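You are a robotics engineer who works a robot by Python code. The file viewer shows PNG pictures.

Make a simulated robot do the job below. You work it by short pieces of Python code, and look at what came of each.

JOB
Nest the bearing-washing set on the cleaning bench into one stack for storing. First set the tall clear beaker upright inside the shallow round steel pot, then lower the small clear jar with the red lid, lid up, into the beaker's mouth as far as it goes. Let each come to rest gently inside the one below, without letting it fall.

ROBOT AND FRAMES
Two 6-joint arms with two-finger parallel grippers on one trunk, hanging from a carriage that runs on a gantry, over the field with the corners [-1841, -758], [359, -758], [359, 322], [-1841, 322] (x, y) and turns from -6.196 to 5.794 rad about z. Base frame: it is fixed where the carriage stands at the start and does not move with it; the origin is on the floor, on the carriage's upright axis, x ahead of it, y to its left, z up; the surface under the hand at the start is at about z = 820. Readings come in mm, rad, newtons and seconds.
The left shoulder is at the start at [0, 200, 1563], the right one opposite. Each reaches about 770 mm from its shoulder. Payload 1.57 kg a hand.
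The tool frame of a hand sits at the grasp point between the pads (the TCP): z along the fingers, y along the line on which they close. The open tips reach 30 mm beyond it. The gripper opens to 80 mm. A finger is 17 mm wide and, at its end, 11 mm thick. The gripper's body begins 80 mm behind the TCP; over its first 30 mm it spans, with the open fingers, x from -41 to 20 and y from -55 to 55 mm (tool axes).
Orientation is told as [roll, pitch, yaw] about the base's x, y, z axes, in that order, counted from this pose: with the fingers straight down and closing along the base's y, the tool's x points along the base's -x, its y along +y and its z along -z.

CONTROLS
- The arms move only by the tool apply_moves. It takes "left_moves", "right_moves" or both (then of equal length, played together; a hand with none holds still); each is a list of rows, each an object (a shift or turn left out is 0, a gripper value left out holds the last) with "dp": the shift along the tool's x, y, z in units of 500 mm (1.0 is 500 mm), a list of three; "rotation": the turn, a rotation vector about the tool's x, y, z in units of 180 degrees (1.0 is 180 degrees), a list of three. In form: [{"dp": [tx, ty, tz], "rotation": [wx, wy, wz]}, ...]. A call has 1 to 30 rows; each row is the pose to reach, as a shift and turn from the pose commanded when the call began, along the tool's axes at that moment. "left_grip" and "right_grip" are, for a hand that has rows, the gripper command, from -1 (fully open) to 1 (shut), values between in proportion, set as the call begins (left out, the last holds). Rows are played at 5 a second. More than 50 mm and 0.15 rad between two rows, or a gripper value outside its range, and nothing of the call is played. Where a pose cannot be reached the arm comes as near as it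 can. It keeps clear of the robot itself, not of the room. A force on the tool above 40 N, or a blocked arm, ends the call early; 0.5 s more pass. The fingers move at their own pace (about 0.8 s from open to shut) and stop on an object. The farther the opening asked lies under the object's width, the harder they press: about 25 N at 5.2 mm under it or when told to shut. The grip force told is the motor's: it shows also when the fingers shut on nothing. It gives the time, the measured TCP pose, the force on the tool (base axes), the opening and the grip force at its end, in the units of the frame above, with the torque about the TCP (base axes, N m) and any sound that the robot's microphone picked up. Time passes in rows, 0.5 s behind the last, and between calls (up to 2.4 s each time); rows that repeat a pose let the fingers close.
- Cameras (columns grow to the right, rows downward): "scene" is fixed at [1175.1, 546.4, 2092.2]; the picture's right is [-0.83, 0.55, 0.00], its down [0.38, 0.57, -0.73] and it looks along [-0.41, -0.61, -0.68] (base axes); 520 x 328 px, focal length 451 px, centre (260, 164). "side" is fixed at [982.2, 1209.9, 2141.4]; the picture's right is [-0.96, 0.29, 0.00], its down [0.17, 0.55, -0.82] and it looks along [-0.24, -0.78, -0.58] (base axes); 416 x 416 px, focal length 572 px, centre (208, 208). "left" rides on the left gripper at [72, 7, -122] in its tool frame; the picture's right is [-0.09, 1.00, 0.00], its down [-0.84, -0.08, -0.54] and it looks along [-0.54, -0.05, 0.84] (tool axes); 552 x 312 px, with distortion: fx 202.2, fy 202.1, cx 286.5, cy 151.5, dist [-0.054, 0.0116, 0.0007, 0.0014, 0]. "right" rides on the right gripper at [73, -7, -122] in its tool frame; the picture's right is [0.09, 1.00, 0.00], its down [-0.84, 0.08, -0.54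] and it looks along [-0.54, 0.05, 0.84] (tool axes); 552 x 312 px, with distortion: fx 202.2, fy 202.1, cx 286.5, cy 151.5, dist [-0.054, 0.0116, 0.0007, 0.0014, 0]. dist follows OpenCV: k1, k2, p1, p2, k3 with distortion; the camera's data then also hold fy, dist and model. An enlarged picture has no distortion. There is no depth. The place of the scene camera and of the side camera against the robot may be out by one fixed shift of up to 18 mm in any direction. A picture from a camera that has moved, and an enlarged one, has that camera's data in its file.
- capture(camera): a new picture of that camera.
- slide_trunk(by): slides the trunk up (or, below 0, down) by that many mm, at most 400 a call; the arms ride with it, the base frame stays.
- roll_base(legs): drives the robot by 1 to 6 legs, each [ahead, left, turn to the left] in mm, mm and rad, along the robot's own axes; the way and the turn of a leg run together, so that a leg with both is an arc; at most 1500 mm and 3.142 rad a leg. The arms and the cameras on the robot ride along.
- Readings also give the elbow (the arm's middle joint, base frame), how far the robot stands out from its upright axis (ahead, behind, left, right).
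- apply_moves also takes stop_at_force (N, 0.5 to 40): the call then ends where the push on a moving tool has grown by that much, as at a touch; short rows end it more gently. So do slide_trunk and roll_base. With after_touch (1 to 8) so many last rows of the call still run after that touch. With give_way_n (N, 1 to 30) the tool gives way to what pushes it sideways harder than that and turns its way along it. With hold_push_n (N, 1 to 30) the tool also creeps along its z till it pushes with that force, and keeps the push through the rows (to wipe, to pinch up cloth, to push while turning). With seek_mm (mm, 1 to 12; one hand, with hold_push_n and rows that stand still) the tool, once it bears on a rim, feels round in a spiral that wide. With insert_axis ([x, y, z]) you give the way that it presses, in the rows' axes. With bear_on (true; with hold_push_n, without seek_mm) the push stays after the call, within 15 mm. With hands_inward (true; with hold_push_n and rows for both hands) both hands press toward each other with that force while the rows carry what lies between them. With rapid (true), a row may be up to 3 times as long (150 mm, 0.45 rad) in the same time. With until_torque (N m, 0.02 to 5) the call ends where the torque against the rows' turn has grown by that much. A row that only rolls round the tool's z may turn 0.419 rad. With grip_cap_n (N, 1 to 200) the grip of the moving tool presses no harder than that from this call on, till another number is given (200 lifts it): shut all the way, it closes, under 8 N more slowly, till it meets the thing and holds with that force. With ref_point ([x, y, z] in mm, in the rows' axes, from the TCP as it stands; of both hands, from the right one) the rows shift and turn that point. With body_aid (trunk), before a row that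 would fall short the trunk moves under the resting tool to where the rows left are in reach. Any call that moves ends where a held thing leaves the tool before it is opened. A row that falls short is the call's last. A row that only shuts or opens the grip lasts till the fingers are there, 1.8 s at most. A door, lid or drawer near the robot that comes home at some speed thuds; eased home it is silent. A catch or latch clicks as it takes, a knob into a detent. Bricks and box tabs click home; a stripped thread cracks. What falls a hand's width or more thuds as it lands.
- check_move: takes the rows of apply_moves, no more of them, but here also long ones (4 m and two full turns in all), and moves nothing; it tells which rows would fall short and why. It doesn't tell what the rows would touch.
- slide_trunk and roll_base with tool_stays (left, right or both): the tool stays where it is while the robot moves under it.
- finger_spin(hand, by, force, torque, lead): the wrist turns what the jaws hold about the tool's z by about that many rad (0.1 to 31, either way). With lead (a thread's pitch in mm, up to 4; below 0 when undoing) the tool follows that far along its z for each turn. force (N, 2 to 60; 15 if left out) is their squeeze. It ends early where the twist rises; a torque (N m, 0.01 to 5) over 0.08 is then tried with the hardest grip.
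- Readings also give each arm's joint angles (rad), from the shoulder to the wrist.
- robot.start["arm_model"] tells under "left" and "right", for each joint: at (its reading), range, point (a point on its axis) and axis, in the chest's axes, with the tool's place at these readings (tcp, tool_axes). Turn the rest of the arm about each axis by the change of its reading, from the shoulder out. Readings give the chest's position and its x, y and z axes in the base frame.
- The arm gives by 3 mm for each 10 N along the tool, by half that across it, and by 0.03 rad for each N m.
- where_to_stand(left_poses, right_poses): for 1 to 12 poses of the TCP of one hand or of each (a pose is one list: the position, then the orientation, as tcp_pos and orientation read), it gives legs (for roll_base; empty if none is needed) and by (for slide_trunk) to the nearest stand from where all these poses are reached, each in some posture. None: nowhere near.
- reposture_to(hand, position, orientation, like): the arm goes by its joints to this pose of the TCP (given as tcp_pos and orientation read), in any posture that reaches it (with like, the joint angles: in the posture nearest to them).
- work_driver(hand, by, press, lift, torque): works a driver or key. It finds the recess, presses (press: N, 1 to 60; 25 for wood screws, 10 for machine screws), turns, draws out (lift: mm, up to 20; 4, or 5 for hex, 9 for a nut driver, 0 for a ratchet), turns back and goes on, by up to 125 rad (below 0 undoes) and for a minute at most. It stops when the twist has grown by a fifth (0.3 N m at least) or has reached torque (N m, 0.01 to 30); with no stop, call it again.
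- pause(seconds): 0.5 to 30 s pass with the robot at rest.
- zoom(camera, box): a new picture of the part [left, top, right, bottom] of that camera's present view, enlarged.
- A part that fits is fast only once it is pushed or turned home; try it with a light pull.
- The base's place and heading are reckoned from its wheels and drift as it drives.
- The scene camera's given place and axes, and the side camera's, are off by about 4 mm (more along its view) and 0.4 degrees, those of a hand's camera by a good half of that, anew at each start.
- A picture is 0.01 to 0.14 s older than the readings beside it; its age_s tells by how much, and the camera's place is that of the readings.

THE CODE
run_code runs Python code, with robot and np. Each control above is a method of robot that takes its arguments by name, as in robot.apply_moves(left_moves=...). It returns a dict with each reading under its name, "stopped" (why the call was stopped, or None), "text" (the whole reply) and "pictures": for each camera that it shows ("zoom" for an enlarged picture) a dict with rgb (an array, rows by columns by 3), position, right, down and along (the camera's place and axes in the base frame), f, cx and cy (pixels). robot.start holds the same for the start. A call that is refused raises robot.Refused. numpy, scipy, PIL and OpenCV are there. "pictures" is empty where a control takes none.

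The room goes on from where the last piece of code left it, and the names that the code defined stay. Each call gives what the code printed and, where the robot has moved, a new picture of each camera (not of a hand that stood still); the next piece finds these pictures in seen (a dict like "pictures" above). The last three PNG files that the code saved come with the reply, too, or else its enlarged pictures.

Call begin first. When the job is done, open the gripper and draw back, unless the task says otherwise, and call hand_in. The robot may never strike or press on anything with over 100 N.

Request:
begin()

```text
The code runs in /workdir/runs/start0.
time: 0.0
left_tcp_pos: [420.4, 198.8, 1000.3]
left_orientation: [0.0, -0.001, 0.001]
left_ft_force: [-0.3, 0.0, 0.2]
left_torque: [0.02, 0.01, -0.01]
left_width: 80.0
left_gripper_force: 0.1
left_joint angles: [0.0, 0.874, 0.0, 0.045, 0.0, -0.918, 0.0]
left_elbow: [253.8, 198.2, 1390.5]
right_tcp_pos: [366.7, -410.3, 1000.3]
right_orientation: [-0.001, 0.0, 0.001]
right_ft_force: [-0.1, 0.3, -0.4]
right_torque: [-0.03, 0.02, -0.02]
right_width: 79.8
right_gripper_force: 0.0
right_joint angles: [0.522, 0.846, 0.0, 0.115, 0.0, -0.96, -0.522]
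right_elbow: [217.5, -324.0, 1388.3]
trunk travel left (down, up): [-563.0, 73.0]
robot x, y, heading: [3.0, -1.2, -0.004]
stands out: [461.0, 94.0, 263.0, 465.0]
chest position: [-1.2, 0.6, 1562.2]
chest axes: [[1.0, 0.0, 0.0], [0.0, 1.0, 0.0], [0.0, 0.0, 1.0]]
at 0 s; pictures: scene, right, left, side
```

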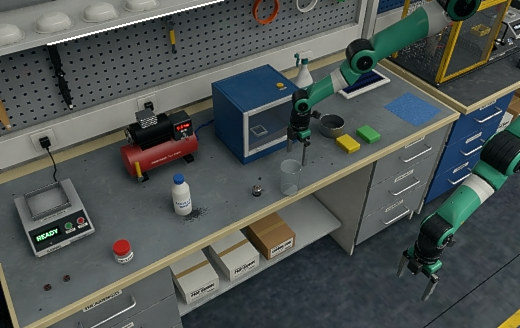

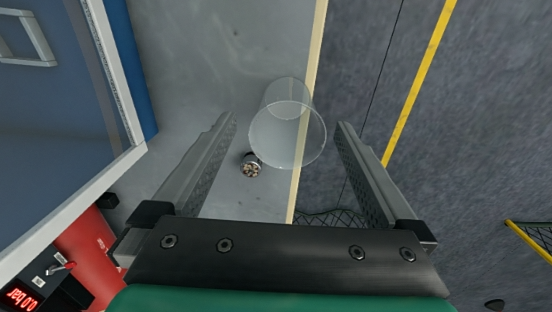

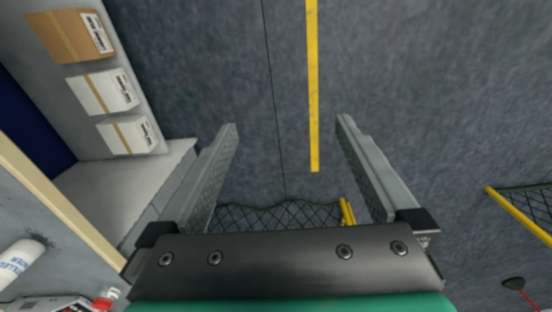

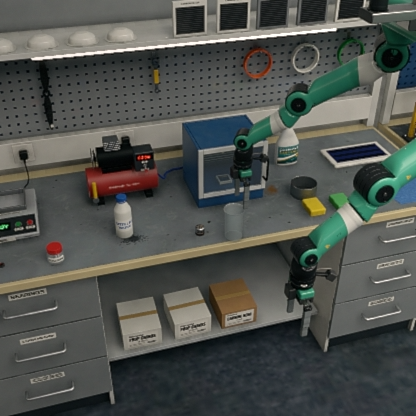

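```python
from PIL import Image
print(robot.start.keys())
for k,v in robot.start['pictures'].items():
    print(k,{a:b for a,b in v.items() if a!='rgb'})
print(robot.start['arm_model'])
Z={}
Z['s1']=robot.zoom(camera='scene',box=[265,100,385,205])['pictures']['zoom']
Z['s2']=robot.zoom(camera='scene',box=[90,220,160,280])['pictures']['zoom']
Z['d1']=robot.zoom(camera='side',box=[190,150,350,260])['pictures']['zoom']
for k,v in Z.items():
    print(k,v['rgb'].shape,{a:b for a,b in v.items() if a!='rgb'})
```

```text
dict_keys(['stopped', 'text', 'time', 'left_tcp_pos', 'left_orientation', 'left_ft_force', 'left_torque', 'left_width', 'left_gripper_force', 'left_joint angles', 'left_elbow', 'right_tcp_pos', 'right_orientation', 'right_ft_force', 'right_torque', 'right_width', 'right_gripper_force', 'right_joint angles', 'right_elbow', 'trunk travel left (down, up)', 'robot x, y, heading', 'stands out', 'chest position', 'chest axes', 'pictures', 'arm_model'])
scene {'position': array([1175.1,  546.4, 2092.2]), 'right': array([-0.8323,  0.5544,  0.    ]), 'down': array([ 0.3784,  0.5681, -0.7308]), 'along': array([-0.4051, -0.6082, -0.6826]), 'f': 450.6, 'cx': 260.0, 'cy': 164.0, 'age_s': 0.029}
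right {'position': array([ 293.4, -416.9, 1121.4]), 'right': array([-9.290e-02,  9.956e-01, -7.000e-04]), 'down': array([0.8366, 0.0784, 0.5422]), 'along': array([ 0.5399,  0.0499, -0.8403]), 'f': 202.2, 'cx': 286.5, 'cy': 151.5, 'fy': 202.1, 'dist': array([-0.054 ,  0.0116,  0.0007,  0.0014,  0.    ]), 'model': 'radial', 'age_s': 0.024}
left {'position': array([ 346.2,  206.8, 1122.2]), 'right': array([0.0944, 0.9955, 0.0011]), 'down': array([ 0.8364, -0.0799,  0.5423]), 'along': array([ 0.5399, -0.0502, -0.8402]), 'f': 202.2, 'cx': 286.5, 'cy': 151.5, 'fy': 202.1, 'dist': array([-0.054 ,  0.0116,  0.0007,  0.0014,  0.    ]), 'model': 'radial', 'age_s': 0.049}
side {'position': array([ 982.2, 1209.9, 2141.4]), 'right': array([-0.9571,  0.2897,  0.    ]), 'down': array([ 0.1666,  0.5504, -0.8181]), 'along': array([-0.237 , -0.783 , -0.5751]), 'f': 571.5, 'cx': 208.0, 'cy': 208.0, 'age_s': 0.018}
{'left': {'at': [0.0, 0.87389, 0.0, 0.04451, 0.0, -0.91839, 0.0], 'range': [[-1.8675, 1.8675], [-1.15192, 2.16421], [0.0, 0.0], [0.03491, 2.56563], [-2.86234, 2.86234], [-0.95993, 2.00713], [-3.00197, 3.00197]], 'point': [[0.0, 199.6, 95.2], [0.0, 199.6, 0.0], [69.7, 199.6, -58.3], [253.7, 199.6, -168.8], [293.2, 199.6, -241.0], [420.2, 199.6, -338.1], [420.2, 199.6, -408.1]], 'axis': [[0.0, 0.0, 1.0], [0.0, -1.0, 0.0], [0.0, 0.0, 0.0], [0.0, -1.0, 0.0], [-0.7946, 0.0, 0.6071], [0.0, -1.0, 0.0], [0.0001, 0.0, 1.0]], 'slides': [False, False, False, False, False, False, False], 'tcp': [420.2, 199.6, -563.1], 'tool_axes': [[-1.0, 0.0, 0.0001], [0.0, 1.0, 0.0], [-0.0001, 0.0, -1.0]]}, 'right': {'at': [0.52185, 0.84596, 0.0, 0.11432, 0.0, -0.95993, -0.52185], 'range': [[-1.8675, 1.8675], [-1.15192, 2.16421], [0.0, 0.0], [0.03491, 2.56563], [-2.86234, 2.86234], [-0.95993, 2.00713], [-3.00197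, 3.00197]], 'point': [[0.0, -199.6, 95.2], [0.0, -199.6, 0.0], [59.0, -233.5, -60.2], [215.8, -323.7, -175.8], [252.6, -344.8, -246.3], [366.1, -410.1, -338.0], [366.1, -410.1, -408.0]], 'axis': [[0.0, 0.0, -1.0], [-0.4985, -0.8669, 0.0], [0.0, 0.0, 0.0], [-0.4985, -0.8669, 0.0], [0.7102, -0.4084, -0.5733], [-0.4985, -0.8669, 0.0001], [0.0002, -0.0002, -1.0]], 'slides': [False, False, False, False, False, False, False], 'tcp': [366.2, -410.2, -563.0], 'tool_axes': [[-1.0, 0.0, -0.0002], [0.0, 1.0, -0.0002], [0.0002, -0.0002, -1.0]]}}
s1 (328, 520, 3) {'position': array([1175.1,  546.4, 2092.2]), 'right': array([-0.8323,  0.5544,  0.    ]), 'down': array([ 0.3784,  0.5681, -0.7308]), 'along': array([-0.4051, -0.6082, -0.6826]), 'f': 1407.5, 'cx': 57.0, 'cy': 199.9, 'age_s': 0.029}
s2 (328, 520, 3) {'position': array([1175.1,  546.4, 2092.2]), 'right': array([-0.8323,  0.5544,  0.    ]), 'down': array([ 0.3784,  0.5681, -0.7308]), 'along': array([-0.4051, -0.6082, -0.6826]), 'f': 2463.2, 'cx': 998.0, 'cy': -306.1, 'age_s': 0.029}
d1 (416, 416, 3) {'position': array([ 982.2, 1209.9, 2141.4]), 'right': array([-0.9571,  0.2897,  0.    ]), 'down': array([ 0.1666,  0.5504, -0.8181]), 'along': array([-0.237 , -0.783 , -0.5751]), 'f': 1485.8, 'cx': 46.8, 'cy': 215.8, 'age_s': 0.018}
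at 0 s; pictures: 002_zoom.png, 003_zoom.png, 004_zoom.png
```

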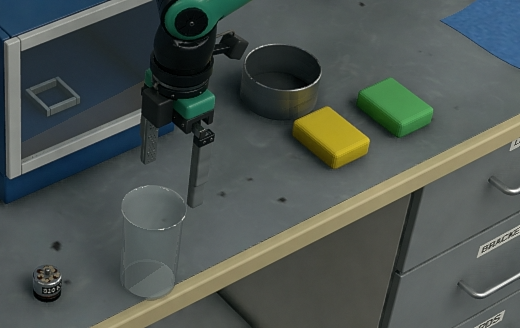

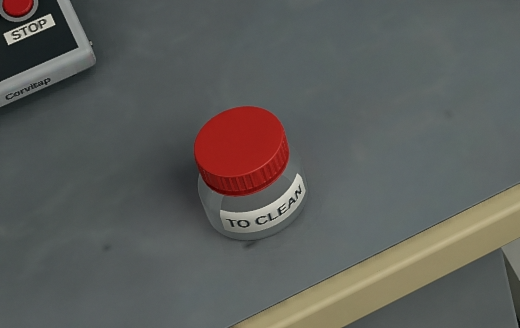

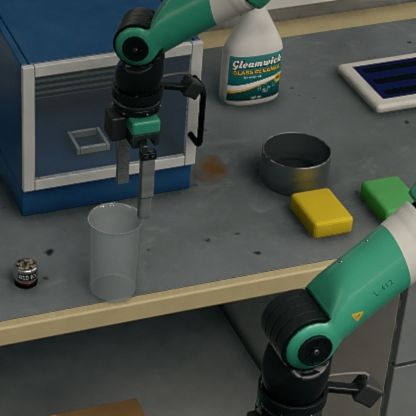

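```python
import cv2
from scipy.spatial.transform import Rotation as Rot
from scipy.optimize import least_squares
def ray(c,u,v):
    x=(u-c['cx'])/c['f']; y=(v-c['cy'])/c.get('fy',c['f'])
    if 'dist' in c:
        K=np.array([[c['f'],0,c['cx']],[0,c.get('fy',c['f']),c['cy']],[0,0,1]])
        x,y=cv2.undistortPoints(np.array([[[u,v]]],float),K,np.array(c['dist'],float))[0,0]
    d=np.array(c['along'])+x*np.array(c['right'])+y*np.array(c['down'])
    return np.array(c['position'],float),d/np.linalg.norm(d)
def onz(c,u,v,z):
    o,d=ray(c,u,v); return o+d*(z-o[2])/d[2]
def proj(c,P):
    P=np.atleast_2d(P)-np.array(c['position'])
    X=np.stack([P@c['right'],P@c['down'],P@c['along']],1)
    K=np.array([[c['f'],0,c['cx']],[0,c.get('fy',c['f']),c['cy']],[0,0,1]])
    return cv2.projectPoints(X.astype(float),np.zeros(3),np.zeros(3),K,np.array(c.get('dist',np.zeros(5)),float))[0][:,0]
def tri(*obs):
    A=np.zeros((3,3));b=np.zeros(3)
    for c,u,v in obs:
        o,d=ray(c,u,v);M=np.eye(3)-np.outer(d,d);A+=M;b+=M@o
    p=np.linalg.solve(A,b)
    return p,[round(float(np.linalg.norm(np.cross(p-ray(c,u,v)[0],ray(c,u,v)[1]))),1) for c,u,v in obs]
def save(c,name,s=2):
    im=Image.fromarray(c['rgb']); im.resize((im.width*s,im.height*s),Image.BICUBIC).save(name)
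def zm(cam,box,name=None,s=2):
    c=robot.zoom(camera=cam,box=box)['pictures']['zoom']
    if name: save(c,name,s)
    return c
Z['r1']=zm('right',[200,65,380,185],'a.png')
Z['sb']=zm('scene',[247,150,333,204],'b.png')
Z['sp']=zm('scene',[290,100,376,154],'c.png')
for k in ['r1','sb','sp']:
    print(k,Z[k]['rgb'].shape,{a:b for a,b in Z[k].items() if a!='rgb'})
```

```text
r1 (315, 552, 3) {'position': array([ 293.4, -416.9, 1121.4]), 'right': array([-9.290e-02,  9.956e-01, -7.000e-04]), 'down': array([0.8366, 0.0784, 0.5422]), 'along': array([ 0.5399,  0.0499, -0.8403]), 'f': 520.0, 'cx': 267.2, 'cy': 227.3, 'age_s': 0.024}
sb (328, 520, 3) {'position': array([1175.1,  546.4, 2092.2]), 'right': array([-0.8323,  0.5544,  0.    ]), 'down': array([ 0.3784,  0.5681, -0.7308]), 'along': array([-0.4051, -0.6082, -0.6826]), 'f': 2724.5, 'cx': 78.6, 'cy': 85.4, 'age_s': 0.029}
sp (328, 520, 3) {'position': array([1175.1,  546.4, 2092.2]), 'right': array([-0.8323,  0.5544,  0.    ]), 'down': array([ 0.3784,  0.5681, -0.7308]), 'along': array([-0.4051, -0.6082, -0.6826]), 'f': 2724.5, 'cx': -181.4, 'cy': 387.7, 'age_s': 0.029}
at 0 s; pictures: a.png, b.png, c.png
```

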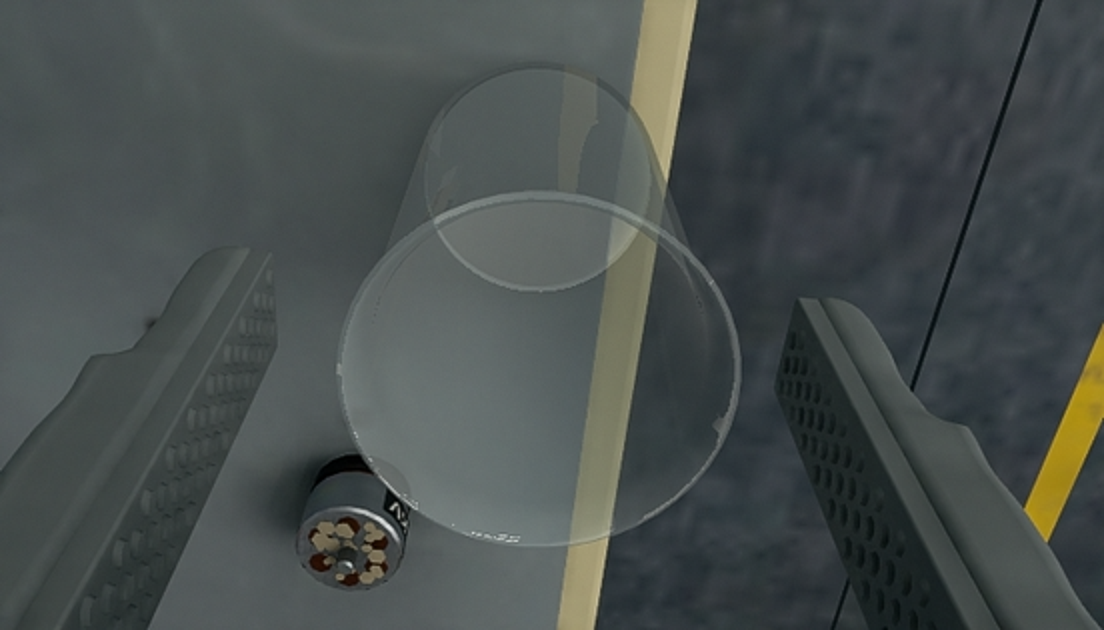

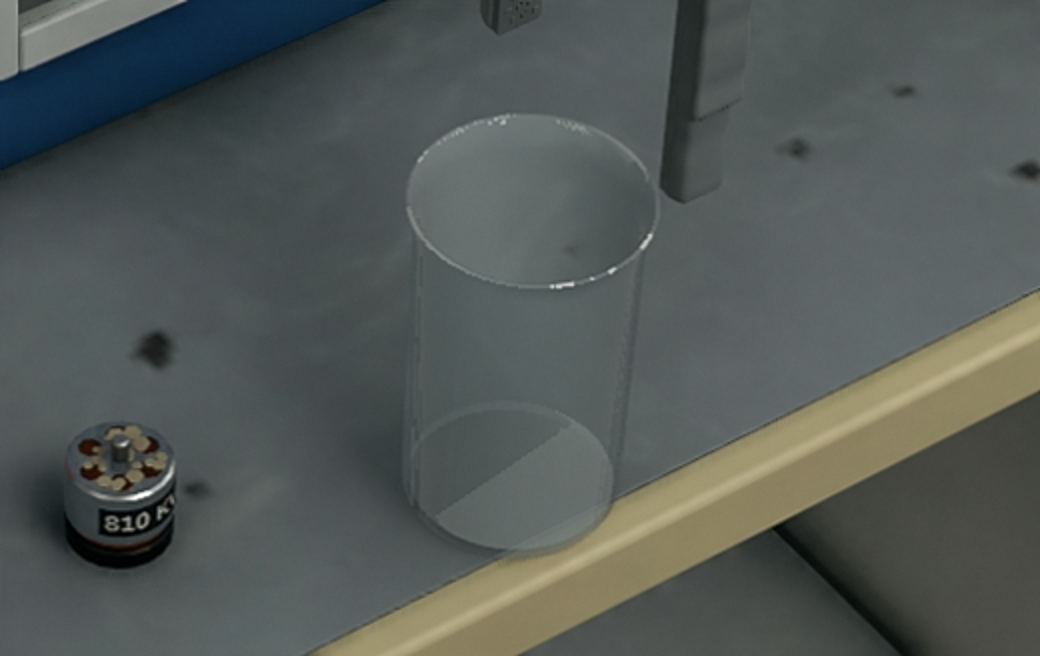

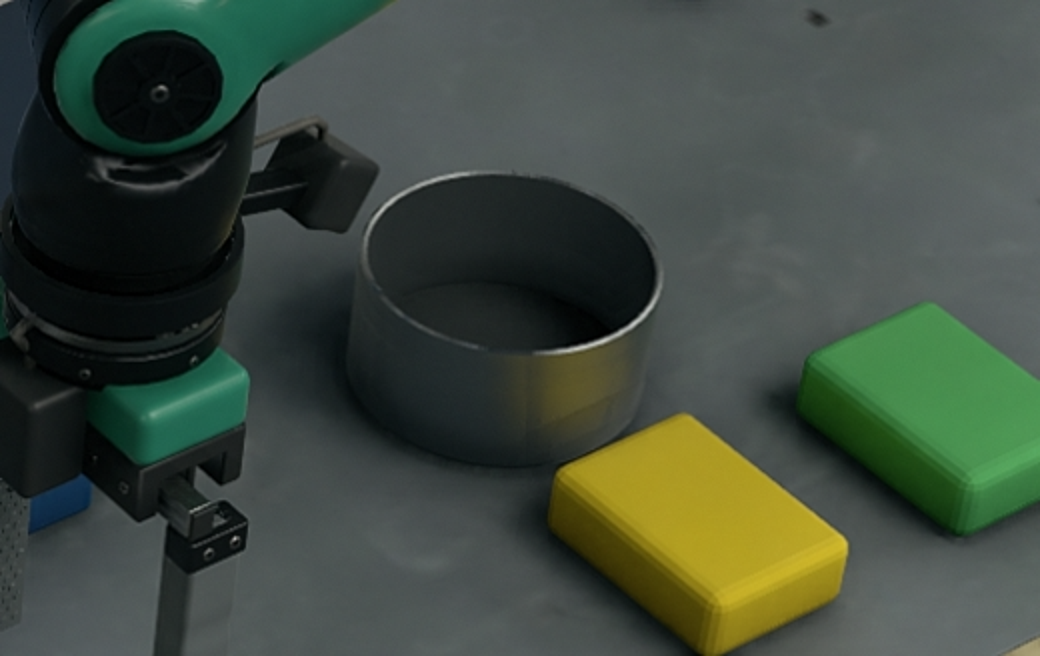

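```python
def fitcirc(obs,x0,z=None):
    # obs: list of (cam, pts, scale)
    def res(p):
        zz=p[3] if z is None else z
        r=[]
        for c,pts,s in obs:
            for u,v in pts:
                q=onz(c,(u+.5)/s-.5,(v+.5)/s-.5,zz); r.append(np.hypot(q[0]-p[0],q[1]-p[1])-p[2])
        return r
    s=least_squares(res,x0 if z is None else x0[:3]); return s.x.round(1),np.round(s.fun,1)
rim_r=[(338,370),(740,368),(540,191),(540,546),(430,217),(660,226),(410,507),(680,494)]
rim_s=[(407,200),(659,205),(520,113),(555,288),(435,256),(646,243),(440,137),(620,145)]
bot_r=[(540,63),(424,175),(540,292),(652,175),(470,268),(610,265),(460,90)]
bot_s=[(403,475),(520,556),(615,485),(440,533),(590,533)]
print('rim',fitcirc([(Z['r1'],rim_r,2),(Z['sb'],rim_s,2)],[400,-400,38,940]))
for z in (930,940,950,960): print(z,fitcirc([(Z['r1'],rim_r,2)],[400,-400,38,940],z)[0],fitcirc([(Z['sb'],rim_s,2)],[400,-400,38,940],z)[0])
print('bot',fitcirc([(Z['r1'],bot_r,2)],[400,-400,38,940],820),fitcirc([(Z['sb'],bot_s,2)],[400,-400,38,940],820))
pot_rim=[(361,250),(663,275),(490,171),(530,353),(410,322),(620,333),(400,192),(610,203)]
pot_bot=[(347,365),(400,436),(510,465),(600,447),(645,390)]
print('pot bot',fitcirc([(Z['sp'],pot_bot,2)],[100,-500,50,940],820))
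for z in (860,870,880,890): print(z,fitcirc([(Z['sp'],pot_rim,2)],[100,-500,50,940],z)[0])
Z['dj']=zm('side',[20,218,90,288],'a.png')
Z['sj']=zm('scene',[80,224,166,278],'b.png')
Z['db']=zm('side',[198,186,268,256],'c.png')
```

```text
rim (array([ 398. , -408.5,   40.2,  934.7]), array([-1.2,  2.9,  1.9, -0.1,  1.2,  2.9, -0.9,  1.6,  0.1, -2.7,  0.4,
       -1.7,  0.4, -2.9,  1. , -2.9]))
930 [ 399.3 -406.4   42.2] [ 396.  -413.9   39.4]
940 [ 393.8 -407.    40. ] [ 402.8 -405.7   39.1]
950 [ 388.3 -407.5   37.8] [ 409.5 -397.4   38.7]
960 [ 382.7 -408.1   35.6] [ 416.2 -389.1   38.4]
bot (array([ 392. , -407.1,   34. ]), array([ 0. , -0.5,  0.6, -0.3, -0.2, -0. ,  0.5])) (array([ 405.9, -403.5,   34.2]), array([ 0.3,  0.1, -0.3, -0.4,  0.3]))
pot bot (array([358009.8, 394810.1, 533349.1]), array([ 24.2, -14.5, -25.3, -10.1,  25.7]))
860 [  21.7 -604.8   54.9]
870 [  31.1 -595.4   54.5]
880 [  40.5 -586.1   54. ]
890 [  49.8 -576.7   53.6]
at 0 s; pictures: a.png, b.png, c.png
```

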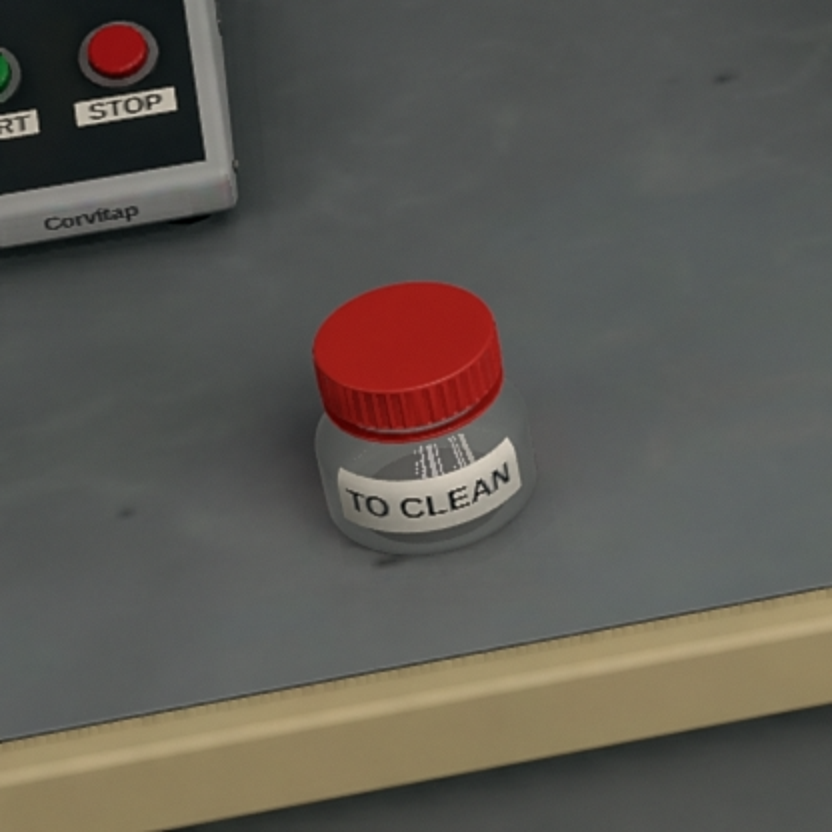

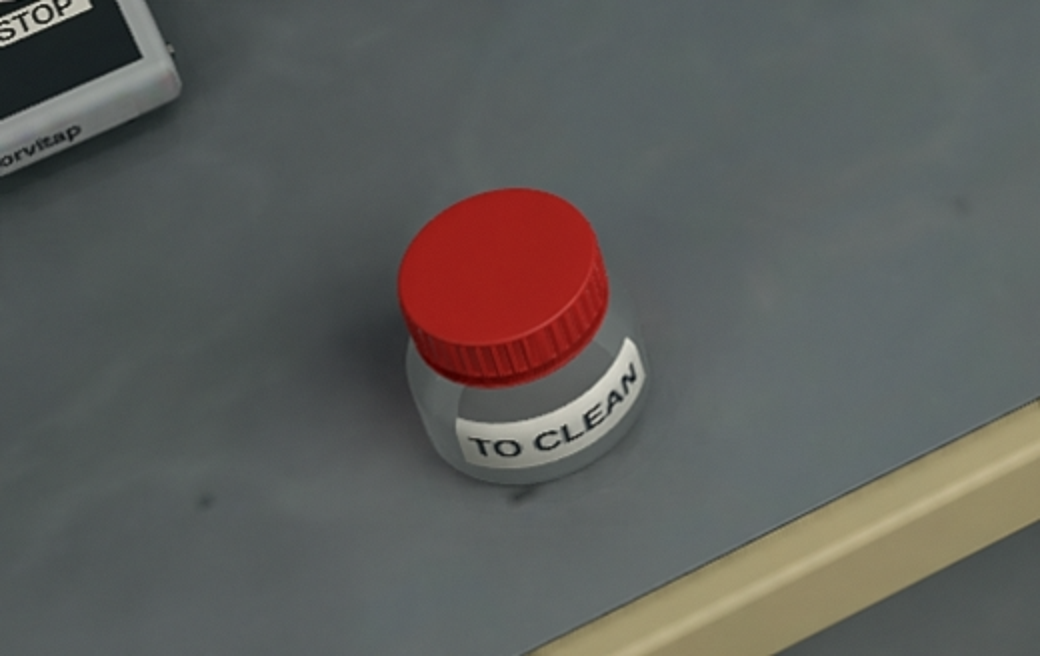

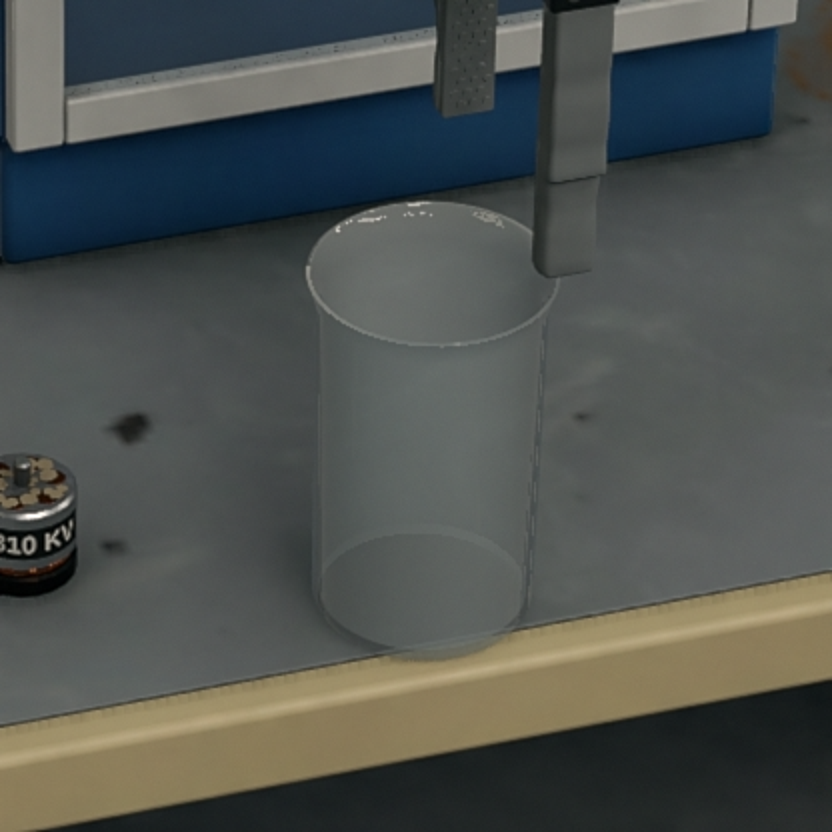

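```python
lid_d=[(312,355),(497,325),(418,281),(392,392),(335,305),(470,294),(330,378),(470,368)]
lid_s=[(398,287),(597,245),(517,187),(472,346),(430,222),(570,203),(420,330),(560,311)]
for z in (865,870,875,880,885): print(z,fitcirc([(Z['dj'],lid_d,2)],[900,-400,25,940],z)[0],fitcirc([(Z['sj'],lid_s,2)],[900,-400,25,940],z)[0])
def width(c,a,b,P,s=2):
    d=np.linalg.norm(np.array(P)-c['position'])
    r1=ray(c,a[0]/s,a[1]/s)[1];r2=ray(c,b[0]/s,b[1]/s)[1]
    return d*np.linalg.norm(r1-r2)
print('jar body',width(Z['dj'],(315,450),(530,415),[915,-430,850]),width(Z['dj'],(324,505),(536,470),[915,-430,830]),width(Z['sj'],(406,372),(638,320),[915,-430,850]))
print('jar front bottom',onz(Z['dj'],435/2,555/2,820),onz(Z['sj'],550/2,480/2,820))
print('beaker',width(Z['db'],(305,272),(560,275),[400,-405,942]),width(Z['db'],(318,325),(548,328),[400,-405,925]),width(Z['db'],(311,580),(533,590),[400,-405,825]),width(Z['db'],(320,585),(524,590),[400,-405,825]))
rim_d=[(305,272),(432,200),(440,347),(350,328),(520,327),(335,225),(510,220)]
for z in (930,940,950): print(z,fitcirc([(Z['db'],rim_d,2)],[400,-400,38,940],z)[0])
bot_d=[(320,588),(524,590),(420,528),(425,652),(350,545),(495,547),(350,632)]
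print(fitcirc([(Z['db'],bot_d,2)],[400,-400,38,940],824))
```

```text
865 [1047.6 -460.6   26.8] [1055.1 -471.4   26.7]
870 [1047.4 -454.1   26.7] [1055.6 -467.2   26.6]
875 [1047.1 -447.5   26.5] [1056.1 -463.1   26.4]
880 [1046.9 -441.    26.4] [1056.6 -459.    26.3]
885 [1046.6 -434.4   26.3] [1057.1 -454.8   26.2]
jar body 62.1787961824908 61.67256734851638 62.262292303582704
jar front bottom [1048.85582384 -411.31730479  820.        ] [1065.06435259 -430.55851439  820.        ]
beaker 78.4410727460887 71.08074184820896 70.53757458148125 64.77510913064388
930 [ 392.5 -405.9   39. ]
940 [ 397.3 -392.6   38.7]
950 [ 402.2 -379.3   38.4]
(array([ 399.7, -384.1,   32. ]), array([ 0.3, -0. , -0.3, -0.2, -0.1,  0.3,  0. ]))
at 0 s; pictures: none, as the robot has not moved
```

```python
Z['sA']=zm('scene',[190,30,410,170],'a.png')
Z['dA']=zm('side',[170,70,390,290],'b.png')
Z['sB']=zm('scene',[0,130,260,300],'c.png')
```

```text
at 0 s; pictures: a.png, b.png, c.png
```

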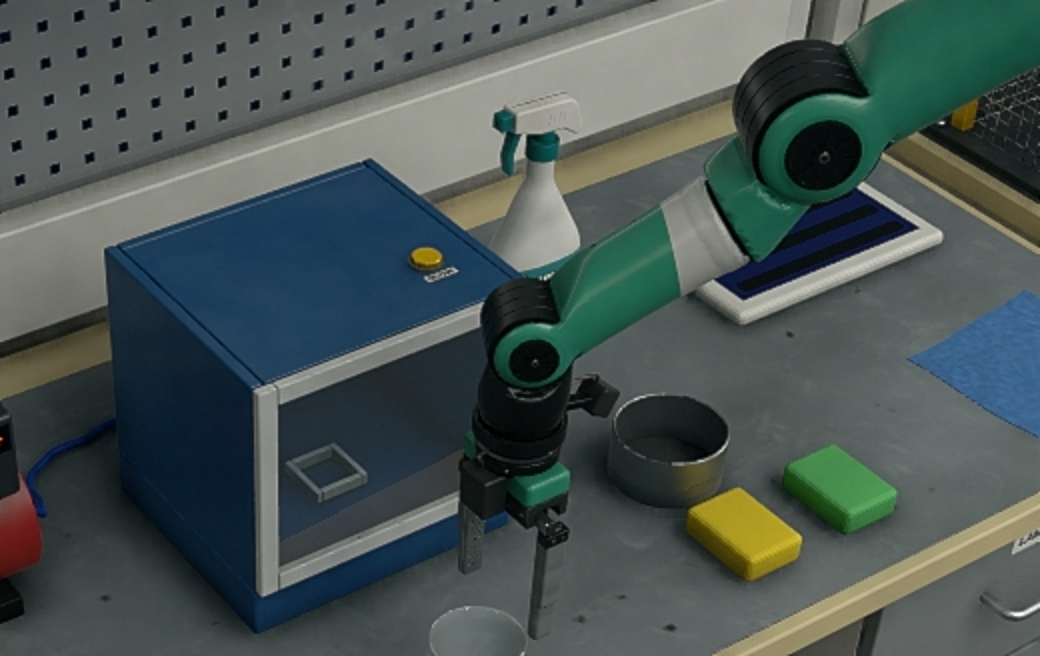

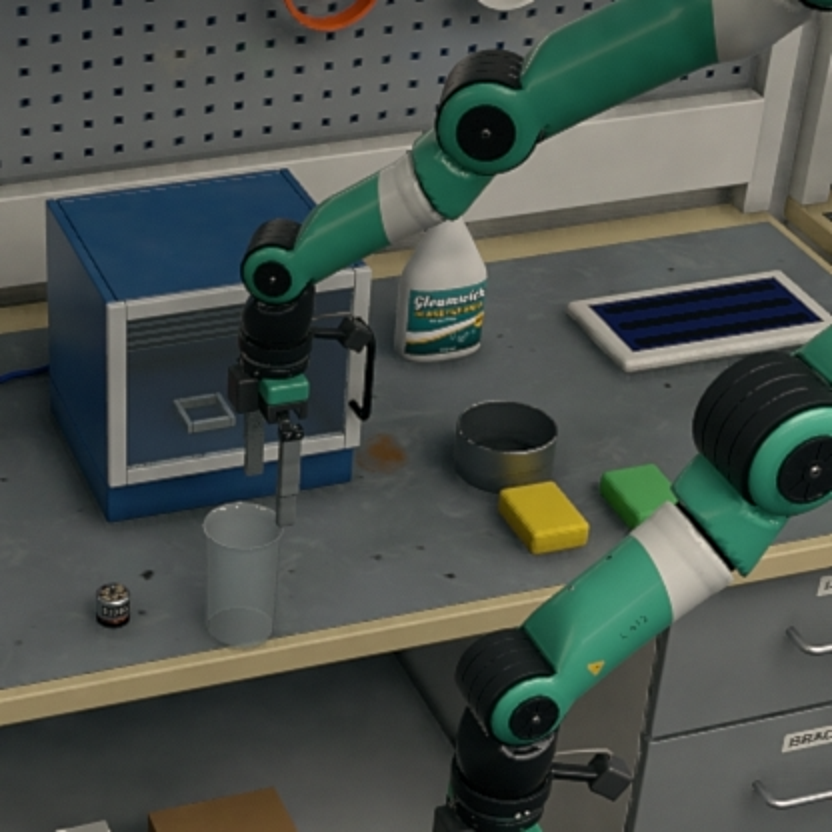

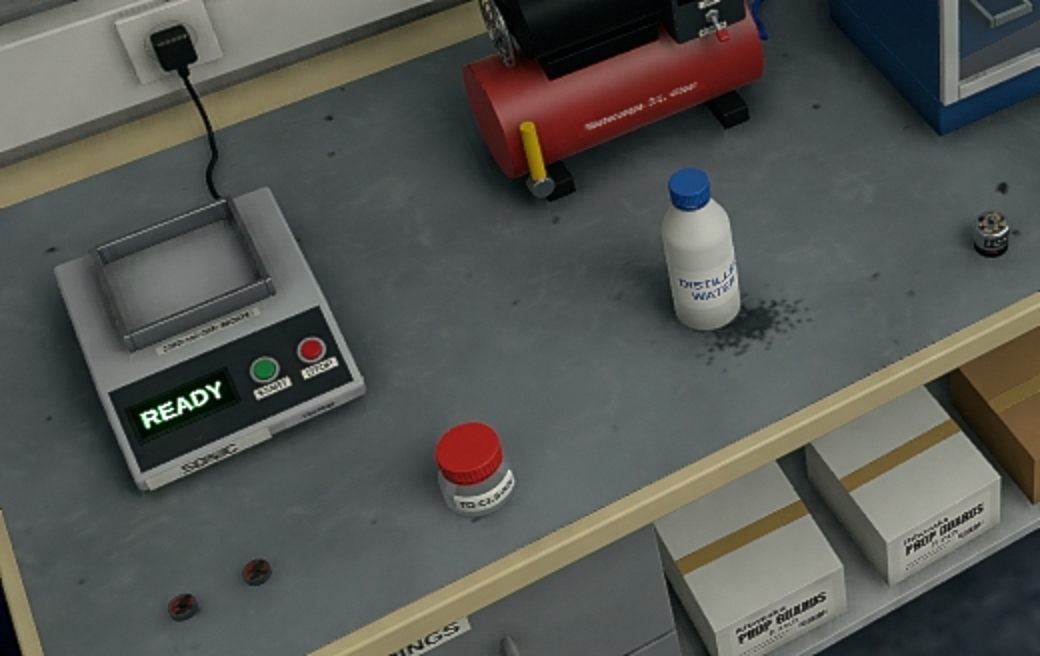

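```python
def g(k,u,v,z=820): return onz(Z[k],u/2,v/2,z).round(0)
def top(k,u,v,xy):
    o,d=ray(Z[k],u/2,v/2); t=np.dot(np.array(xy)-o[:2],d[:2])/np.dot(d[:2],d[:2]); return (o+t*d).round(0)
print('cab FL',g('sA',257,633),g('dA',110,521),'FR',g('sA',508,523),g('dA',350,481),'BL',g('sA',122,492))
print('cab top',top('sA',257,385,g('sA',257,633)[:2]))
print('spray',g('dA',440,345),'top',top('sA',540,95,g('dA',440,345)[:2]+[6,-20]))
print('yellow',[g('sA',*p,845) for p in [(688,512),(738,488),(802,540),(750,565)]])
print('green',[g('sA',*p,845) for p in [(785,467),(835,446),(897,492),(847,517)]])
print('water',g('sB',708,310),top('sB',690,183,g('sB',708,310)[:2]))
print('sonic',g('sB',365,395),g('sB',142,492))
print('edge',g('sA',1040,497),g('sA',745,656),g('sB',1040,297),g('sB',310,656))
print('back',g('dA',770,225),g('sB',0,210))
print('motor',g('sB',992,248))
# arm model
AM=robot.start['arm_model']
def fk(side,q):
    m=AM[side]; T=np.eye(4); pts=[]
    for i in range(7):
        p=np.array(m['point'][i]);a=np.array(m['axis'][i])
        pts.append(T[:3,:3]@p+T[:3,3])
        if np.linalg.norm(a)<.5: continue
        R=Rot.from_rotvec(a/np.linalg.norm(a)*(q[i]-m['at'][i])).as_matrix()
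        M=np.eye(4);M[:3,:3]=R;M[:3,3]=p-R@p;T=T@M
    return T[:3,:3]@np.array(m['tcp'])+T[:3,3], T[:3,:3]@np.array(m['tool_axes']).T, np.array(pts)
R0=np.diag([-1.,1,-1])
def o2R(o): return Rot.from_euler('xyz',o).as_matrix()@R0
def R2o(R): return Rot.from_matrix(R@R0.T).as_euler('xyz')
def ik(side,P,R,base,q0=None,n=12):
    # base = x,y,heading,chest z
    Rb=Rot.from_euler('z',base[2]).as_matrix(); Pc=Rb.T@(np.array(P)-[base[0],base[1],base[3]]); Rc=Rb.T@R
    rg=np.array(AM[side]['range']); idx=[0,1,3,4,5,6]
    def full(x): q=np.zeros(7);q[idx]=x;return q
    def res(x):
        p,r,_=fk(side,full(x)); return np.r_[(p-Pc),200*Rot.from_matrix(r@Rc.T).as_rotvec()]
    out=[];rs=np.random.RandomState(0)
    for t in range(n):
        x0=np.array(q0)[idx] if (t==0 and q0 is not None) else rs.uniform(rg[idx,0],rg[idx,1])
        x0=np.clip(x0,rg[idx,0]+1e-3,rg[idx,1]-1e-3)
        s=least_squares(res,x0,bounds=(rg[idx,0],rg[idx,1]),max_nfev=60)
        if s.cost<1 and not any(np.abs(o-full(s.x)).max()<.05 for o in out): out.append(full(s.x))
    return out
print(fk('left',[0,.874,0,.045,0,-.918,0])[:2])
```

```text
cab FL [ 479. -618.  820.] [ 472. -601.  820.] FR [ 205. -616.  820.] [ 200. -598.  820.] BL [ 482. -855.  820.]
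cab top [ 474. -615. 1090.]
spray [ -11. -840.  820.] top [  -2. -863. 1085.]
yellow [array([  77., -514.,  845.]), array([  15., -514.,  845.]), array([  17., -426.,  845.]), array([  79., -426.,  845.])]
green [array([ -43., -513.,  845.]), array([-104., -511.,  845.]), array([-104., -428.,  845.]), array([ -40., -427.,  845.])]
water [ 798. -535.  820.] [ 794. -534.  992.]
sonic [1107. -617.  820.] [1306. -620.  820.]
edge [-237. -367.  820.] [ 141. -358.  820.] [ 521. -371.  820.] [1233. -380.  820.]
back [ -552. -1002.   820.] [ 1339. -1057.   820.]
motor [ 524. -451.  820.]
(array([ 420.54286645,  199.6       , -562.97205125]), array([[-9.99999609e-01,  0.00000000e+00,  8.89999887e-04],
       [ 0.00000000e+00,  1.00000000e+00,  0.00000000e+00],
       [-8.89999887e-04,  0.00000000e+00, -9.99999609e-01]]))
at 0 s; pictures: none, as the robot has not moved
```

```python
S=dict(robot.start)
def upd(r):
    for k,v in r.items():
        if k!='pictures': S[k]=v
    return r
def pose(h): return np.array(S[h+'_tcp_pos'],float),o2R(S[h+'_orientation'])
def base(): 
    b=S['robot x, y, heading']; return [b[0],b[1],b[2],S['chest position'][2]]
def toolR(az,al,roll=0):
    # tool z points to azimuth az (deg), al deg from straight down; camera under for roll=0
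    return Rot.from_euler('z',az,degrees=True).as_matrix()@Rot.from_euler('y',-al,degrees=True).as_matrix()@R0@Rot.from_euler('z',roll,degrees=True).as_matrix()
def interp(P0,Ra,P1,Rb,step,rstep,n=None):
    rv=Rot.from_matrix(Ra.T@Rb).as_rotvec()
    if n is None: n=max(1,int(np.ceil(max(np.linalg.norm(P1-P0)/step,np.linalg.norm(rv)/rstep))))
    return [(P0+(P1-P0)*t,Ra@Rot.from_rotvec(rv*t).as_matrix()) for t in np.arange(1,n+1)/n]
def rows_of(h,poses):
    P0,Ra=pose(h)
    return [{'dp':(Ra.T@(np.array(P)-P0)/500).tolist(),'rotation':(Rot.from_matrix(Ra.T@R).as_rotvec()/np.pi).tolist()} for P,R in poses]
def path(h,wps,step=25,rstep=.09):
    P,R=pose(h);out=[]
    for w in wps:
        P1=np.array(w[0],float);R1=R if w[1] is None else w[1]
        out+=interp(P,R,P1,R1,step,rstep);P,R=P1,R1
    return out
def brief(r,hs=('left','right')):
    print('t',r.get('time'),'stopped:',r['stopped'],'| base',r.get('robot x, y, heading'),'chest z',r['chest position'][2] if 'chest position' in r else None)
    for h in hs:
        if h+'_tcp_pos' in r: print(' ',h,r[h+'_tcp_pos'],r[h+'_orientation'],'F',r[h+'_ft_force'],'T',r[h+'_torque'],'w',r[h+'_width'],'gf',r[h+'_gripper_force'],'q',r[h+'_joint angles'])
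    known=('left_','right_','time','trunk','robot x','stands','chest')
    for l in r['text'].split('\n'):
        if l.strip() and not l.startswith(known): print('  >',l)
def move(h,wps,step=25,rstep=.09,grip=None,hold=1,quiet=False,**kw):
    ps=path(h,wps,step,rstep); ps+= [ps[-1]]*hold
    while ps:
        chunk,ps=ps[:30],ps[30:]
        a={h+'_moves':rows_of(h,chunk)}
        if grip is not None: a[h+'_grip']=grip
        r=upd(robot.apply_moves(**a,**kw))
        if r['stopped']: break
    if not quiet or r['stopped']: brief(r,[h])
    return r
def check(h,wps):
    r=robot.check_move(**{h+'_moves':rows_of(h,path(h,wps,60,.2))}); print(r['text'])
np.set_printoptions(precision=2,suppress=True,linewidth=160)
B=np.array([392,-407,912.])
for cz in (1560,1480,1420,1360):
  for az in (0,-28):
    R=toolR(az,62)
    for back in (0,90):
        P=B-R[:,2]*back
        print(cz,az,back,ik('right',P,R,[0,0,0,cz],n=6))
```

```text
1560 0 0 []
1560 0 90 []
1560 -28 0 []
1560 -28 90 [array([ 0.48, -0.  ,  0.  ,  0.73,  0.01,  0.35, -0.01])]
1480 0 0 [array([ 0.82,  0.44,  0.  ,  0.25, -1.32,  0.73,  0.77]), array([ 0.82,  0.44,  0.  ,  0.25,  1.82, -0.73, -2.37])]
1480 0 90 [array([ 1.07, -0.01,  0.  ,  1.21, -1.92,  0.97,  1.43]), array([ 1.06, -0.01,  0.  ,  1.21,  1.22, -0.96, -1.71])]
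1480 -28 0 [array([ 0.48,  0.14,  0.  ,  0.79,  0.02,  0.15, -0.02])]
1480 -28 90 [array([ 0.48, -0.24,  0.  ,  1.44, -0.05, -0.11,  0.05])]
1420 0 0 [array([ 0.82,  0.13,  0.  ,  1.12, -1.95,  0.77,  1.61]), array([ 0.82,  0.13,  0.  ,  1.12,  1.19, -0.77, -1.54])]
1420 0 90 [array([ 1.07, -0.09,  0.  ,  1.57, -2.08,  1.08,  1.73])]
1420 -28 0 [array([ 0.48, -0.01,  0.  ,  1.3 , -0.02, -0.2 ,  0.02])]
1420 -28 90 [array([ 0.48, -0.32,  0.  ,  1.77, -0.01, -0.37,  0.02])]
1360 0 0 [array([ 0.82,  0.05,  0.  ,  1.48, -2.18,  0.9 ,  1.95]), array([ 0.82,  0.05,  0.  ,  1.48,  0.96, -0.9 , -1.19])]
1360 0 90 [array([ 1.07, -0.11,  0.  ,  1.84, -2.17,  1.22,  1.97])]
1360 -28 0 [array([ 0.48, -0.08,  0.  ,  1.63, -0.01, -0.47,  0.01])]
1360 -28 90 [array([ 0.48, -0.35,  0.  ,  2.04, -0.01, -0.61,  0.01])]
at 0 s; pictures: none, as the robot has not moved
```

```python
Rg=toolR(-28,62)
pre=B-Rg[:,2]*110
check('right',[([350,-400,1040],None),(pre+[0,0,102],Rg)])
r=move('right',[([345,-395,1050],toolR(-5,12)),(pre+[0,0,102],Rg)])
Z['r2']=zm('right',[176,60,396,250],'a.png')
```

```text
right hand would fall short: row 1, 2, 3, 4, 5, 6, 7 (row 1: joint 3, 5 at its end (1 is at the shoulder); short by 42.0 mm and 0.0 rad; another posture of the arm reaches the last pose; with body_aid the robot looks for a place from which the rows are in reach)
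t 0.7 stopped: None | base [3.0, -1.2, -0.004] chest z 1562.2
  right [365.5, -409.3, 1001.8] [-0.001, 0.0, 0.001] F [0.2, -0.6, 0.9] T [0.01, 0.01, -0.02] w 79.8 gf 0.2 q [0.522, 0.859, 0.0, 0.089, 0.0, -0.948, -0.522]
  > right hand out of reach, approached as far as the arm can: row 1 (row 1: joint 3 at its end (1 is at the shoulder); short by 18.0 mm and 0.07 rad)
  > right joints allow a turn about the tool's z of: [3.491, -2.443]
at 1 s; pictures: scene, side, a.png
```

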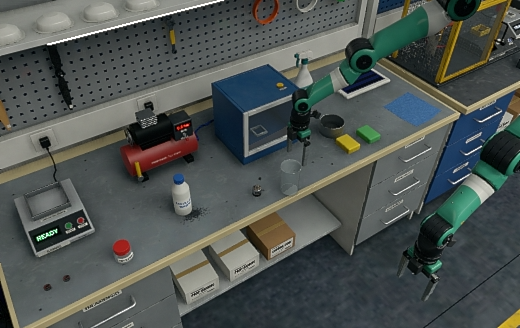

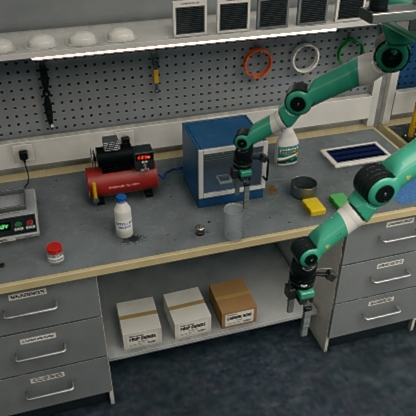

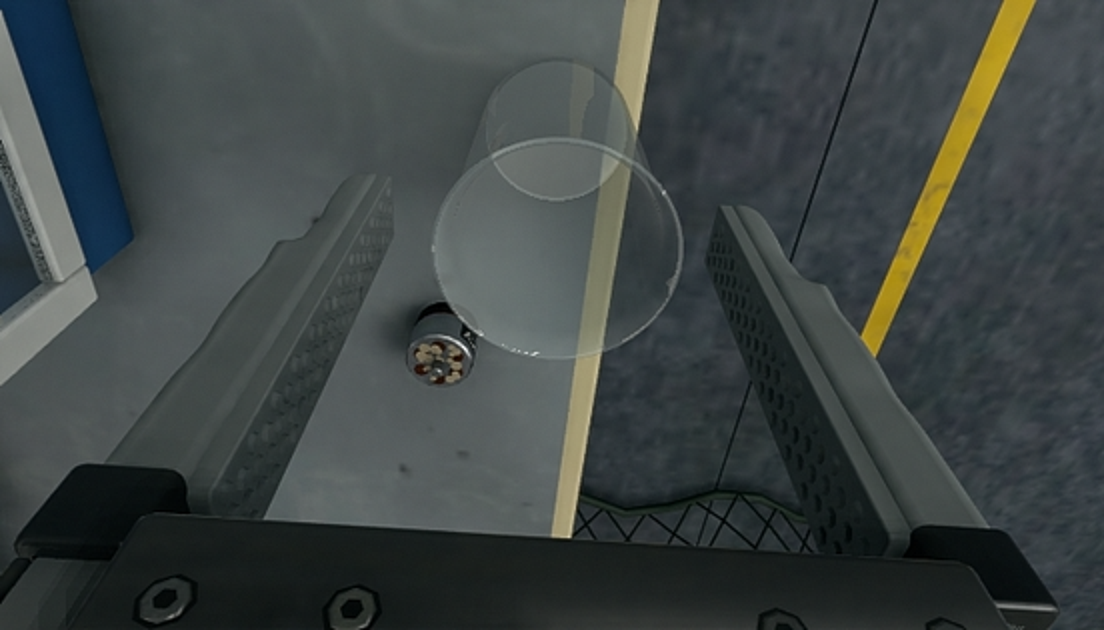

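```python
def fkw(h,q,b=None):
    b=base() if b is None else b
    Rb=Rot.from_euler('z',b[2]).as_matrix();p,R,pts=fk(h,q);o=np.array([b[0],b[1],b[3]])
    return Rb@p+o,Rot.from_matrix(Rb@R).as_matrix(),pts@Rb.T+o
def jpath(h,q1,n=8,q0=None):
    q0=np.array(S[h+'_joint angles']) if q0 is None else q0
    return [fkw(h,q0+(q1-q0)*t)[:2] for t in np.arange(1,n+1)/n]
def check(h,wps):
    t=robot.check_move(**{h+'_moves':rows_of(h,path(h,wps,100,.3))})['text']; print(t); return 'short' not in t
q1=ik('right',pre+[0,0,102],Rg,base(),q0=[.48,-.2,0,1.3,0,0,0],n=1)[0];print(q1)
w=jpath('right',q1)
for p,R in w: print(p,R[:,2],p+30*R[:,2])
ok=check('right',w)
```

```text
[ 0.48 -0.35  0.    1.65 -0.03 -0.22  0.03]
[ 376.01 -415.77  974.28] [ 0.12 -0.07 -0.99] [ 379.47 -417.85  944.55]
[ 379.22 -415.42  957.33] [ 0.23 -0.14 -0.96] [ 386.12 -419.49  928.43]
[ 377.47 -412.14  950.1 ] [ 0.34 -0.2  -0.92] [ 387.71 -418.08  922.54]
[ 371.   -406.16  952.96] [ 0.45 -0.26 -0.86] [ 384.42 -413.82  927.25]
[ 360.17 -397.76  966.09] [ 0.55 -0.31 -0.78] [ 376.55 -406.95  942.69]
[ 345.41 -387.27  989.45] [ 0.64 -0.35 -0.69] [ 364.47 -397.78  968.8 ]
[ 327.25 -375.02 1022.78] [ 0.71 -0.39 -0.58] [ 348.65 -386.62 1005.26]
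[ 306.24 -361.4  1065.64] [ 0.78 -0.41 -0.47] [ 329.63 -373.84 1051.56]
right hand would fall short: row 1 (row 1: the arm is stretched; short by 6.0 mm and 0.017 rad; another posture of the arm reaches the last pose; with body_aid the robot looks for a place from which the rows are in reach)
at 1 s; pictures: scene, side
```

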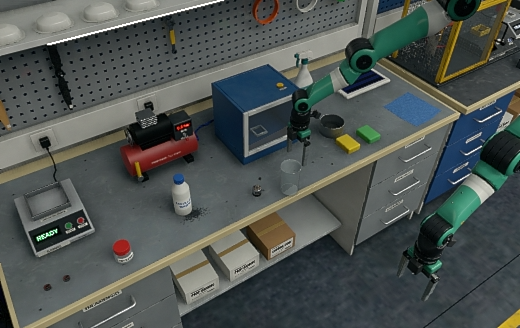

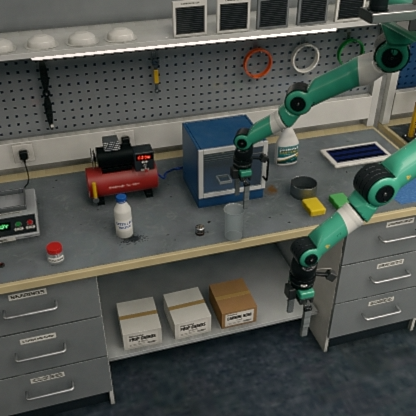

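```python
q0=np.array(S['right_joint angles'])
qa=np.array([.52,.70,0,.45,0,-.82,-.42]); qb=np.array([.5,.25,0,1.1,0,-.6,-.15])
w=jpath('right',qa,3)+jpath('right',qb,4,qa)+jpath('right',q1,5,qb)
for p,R in w: print(p,R[:,2],p+30*R[:,2])
ok=check('right',w)
if ok and min((p+30*R[:,2])[2] for p,R in w)>968:
    r=move('right',w,step=35,rstep=.12)
    Z['r2']=zm('right',[176,60,396,250],'a.png')
```

```text
[ 390.21 -425.75 1000.55] [ 0.09 -0.06 -0.99] [ 393.06 -427.4   970.73]
[ 411.19 -437.55 1004.66] [ 0.19 -0.11 -0.98] [ 416.85 -440.83  975.39]
[ 430.36 -448.26 1012.63] [ 0.28 -0.16 -0.95] [ 438.77 -453.13  984.24]
[ 434.19 -447.61 1008.19] [ 0.37 -0.21 -0.91] [ 445.16 -453.88  980.98]
[ 434.5  -444.94 1009.24] [ 0.45 -0.25 -0.86] [ 447.93 -452.52  983.51]
[ 431.37 -440.35 1015.9 ] [ 0.52 -0.29 -0.8 ] [ 447.12 -449.14  991.92]
[ 424.89 -433.98 1028.2 ] [ 0.6  -0.33 -0.73] [ 442.79 -443.85 1006.25]
[ 403.53 -420.59 1025.78] [ 0.64 -0.35 -0.68] [ 422.68 -431.14 1005.23]
[ 380.57 -406.41 1028.3 ] [ 0.68 -0.37 -0.63] [ 400.89 -417.55 1009.25]
[ 356.42 -391.66 1035.81] [ 0.71 -0.39 -0.58] [ 377.85 -403.31 1018.34]
[ 331.5  -376.58 1048.28] [ 0.75 -0.4  -0.53] [ 353.95 -388.67 1032.47]
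[ 306.24 -361.4  1065.64] [ 0.78 -0.41 -0.47] [ 329.63 -373.84 1051.56]
right hand would fall short: row 2 (row 2: the arm is stretched; short by 14.0 mm and 0.052 rad; another posture of the arm reaches the last pose; with body_aid the robot looks for a place from which the rows are in reach)
at 1 s; pictures: scene, side
```

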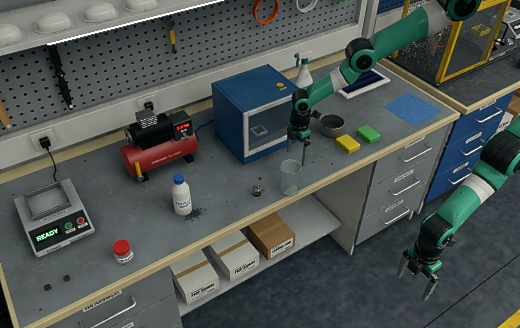

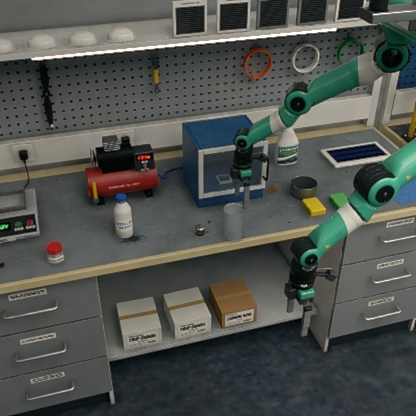

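```python
r=upd(robot.slide_trunk(by=70));brief(r)
P,R,_=fkw('right',q1);print(P)
r=upd(robot.reposture_to(hand='right',position=P.tolist(),orientation=R2o(R).tolist(),like=q1.tolist()));brief(r)
Z['r2']=zm('right',[176,60,396,250],'a.png')
```

```text
t 2.1 stopped: None | base [3.0, -1.2, -0.004] chest z 1631.9
  left [420.7, 199.0, 1072.0] [0.0, -0.001, 0.001] F [0.1, -0.2, 0.2] T [-0.03, 0.0, -0.03] w 80.0 gf 0.0 q [0.0, 0.887, 0.0, 0.021, 0.0, -0.908, 0.0]
  right [365.7, -410.9, 1071.9] [-0.001, 0.0, 0.001] F [0.4, 0.3, 0.2] T [-0.01, 0.0, 0.0] w 79.8 gf 0.1 q [0.522, 0.874, 0.0, 0.056, 0.0, -0.93, -0.522]
[ 306.24 -361.4  1135.34]
t 5.0 stopped: None | base [3.0, -1.2, -0.004] chest z 1633.0
  left [420.5, 199.1, 1071.9] [0.0, -0.001, 0.001] F [0.0, -0.3, -0.1] T [-0.02, -0.02, 0.02] w 80.0 gf 0.1 q [0.0, 0.878, 0.0, 0.035, 0.0, -0.915, 0.0]
  right [304.2, -362.1, 1135.1] [-0.007, -1.084, -0.487] F [-0.5, -0.4, 0.3] T [0.02, 0.01, 0.06] w 79.8 gf 0.1 q [0.476, -0.34, 0.0, 1.639, -0.07, -0.213, 0.072]
at 5 s; pictures: scene, right, left, side, a.png
```

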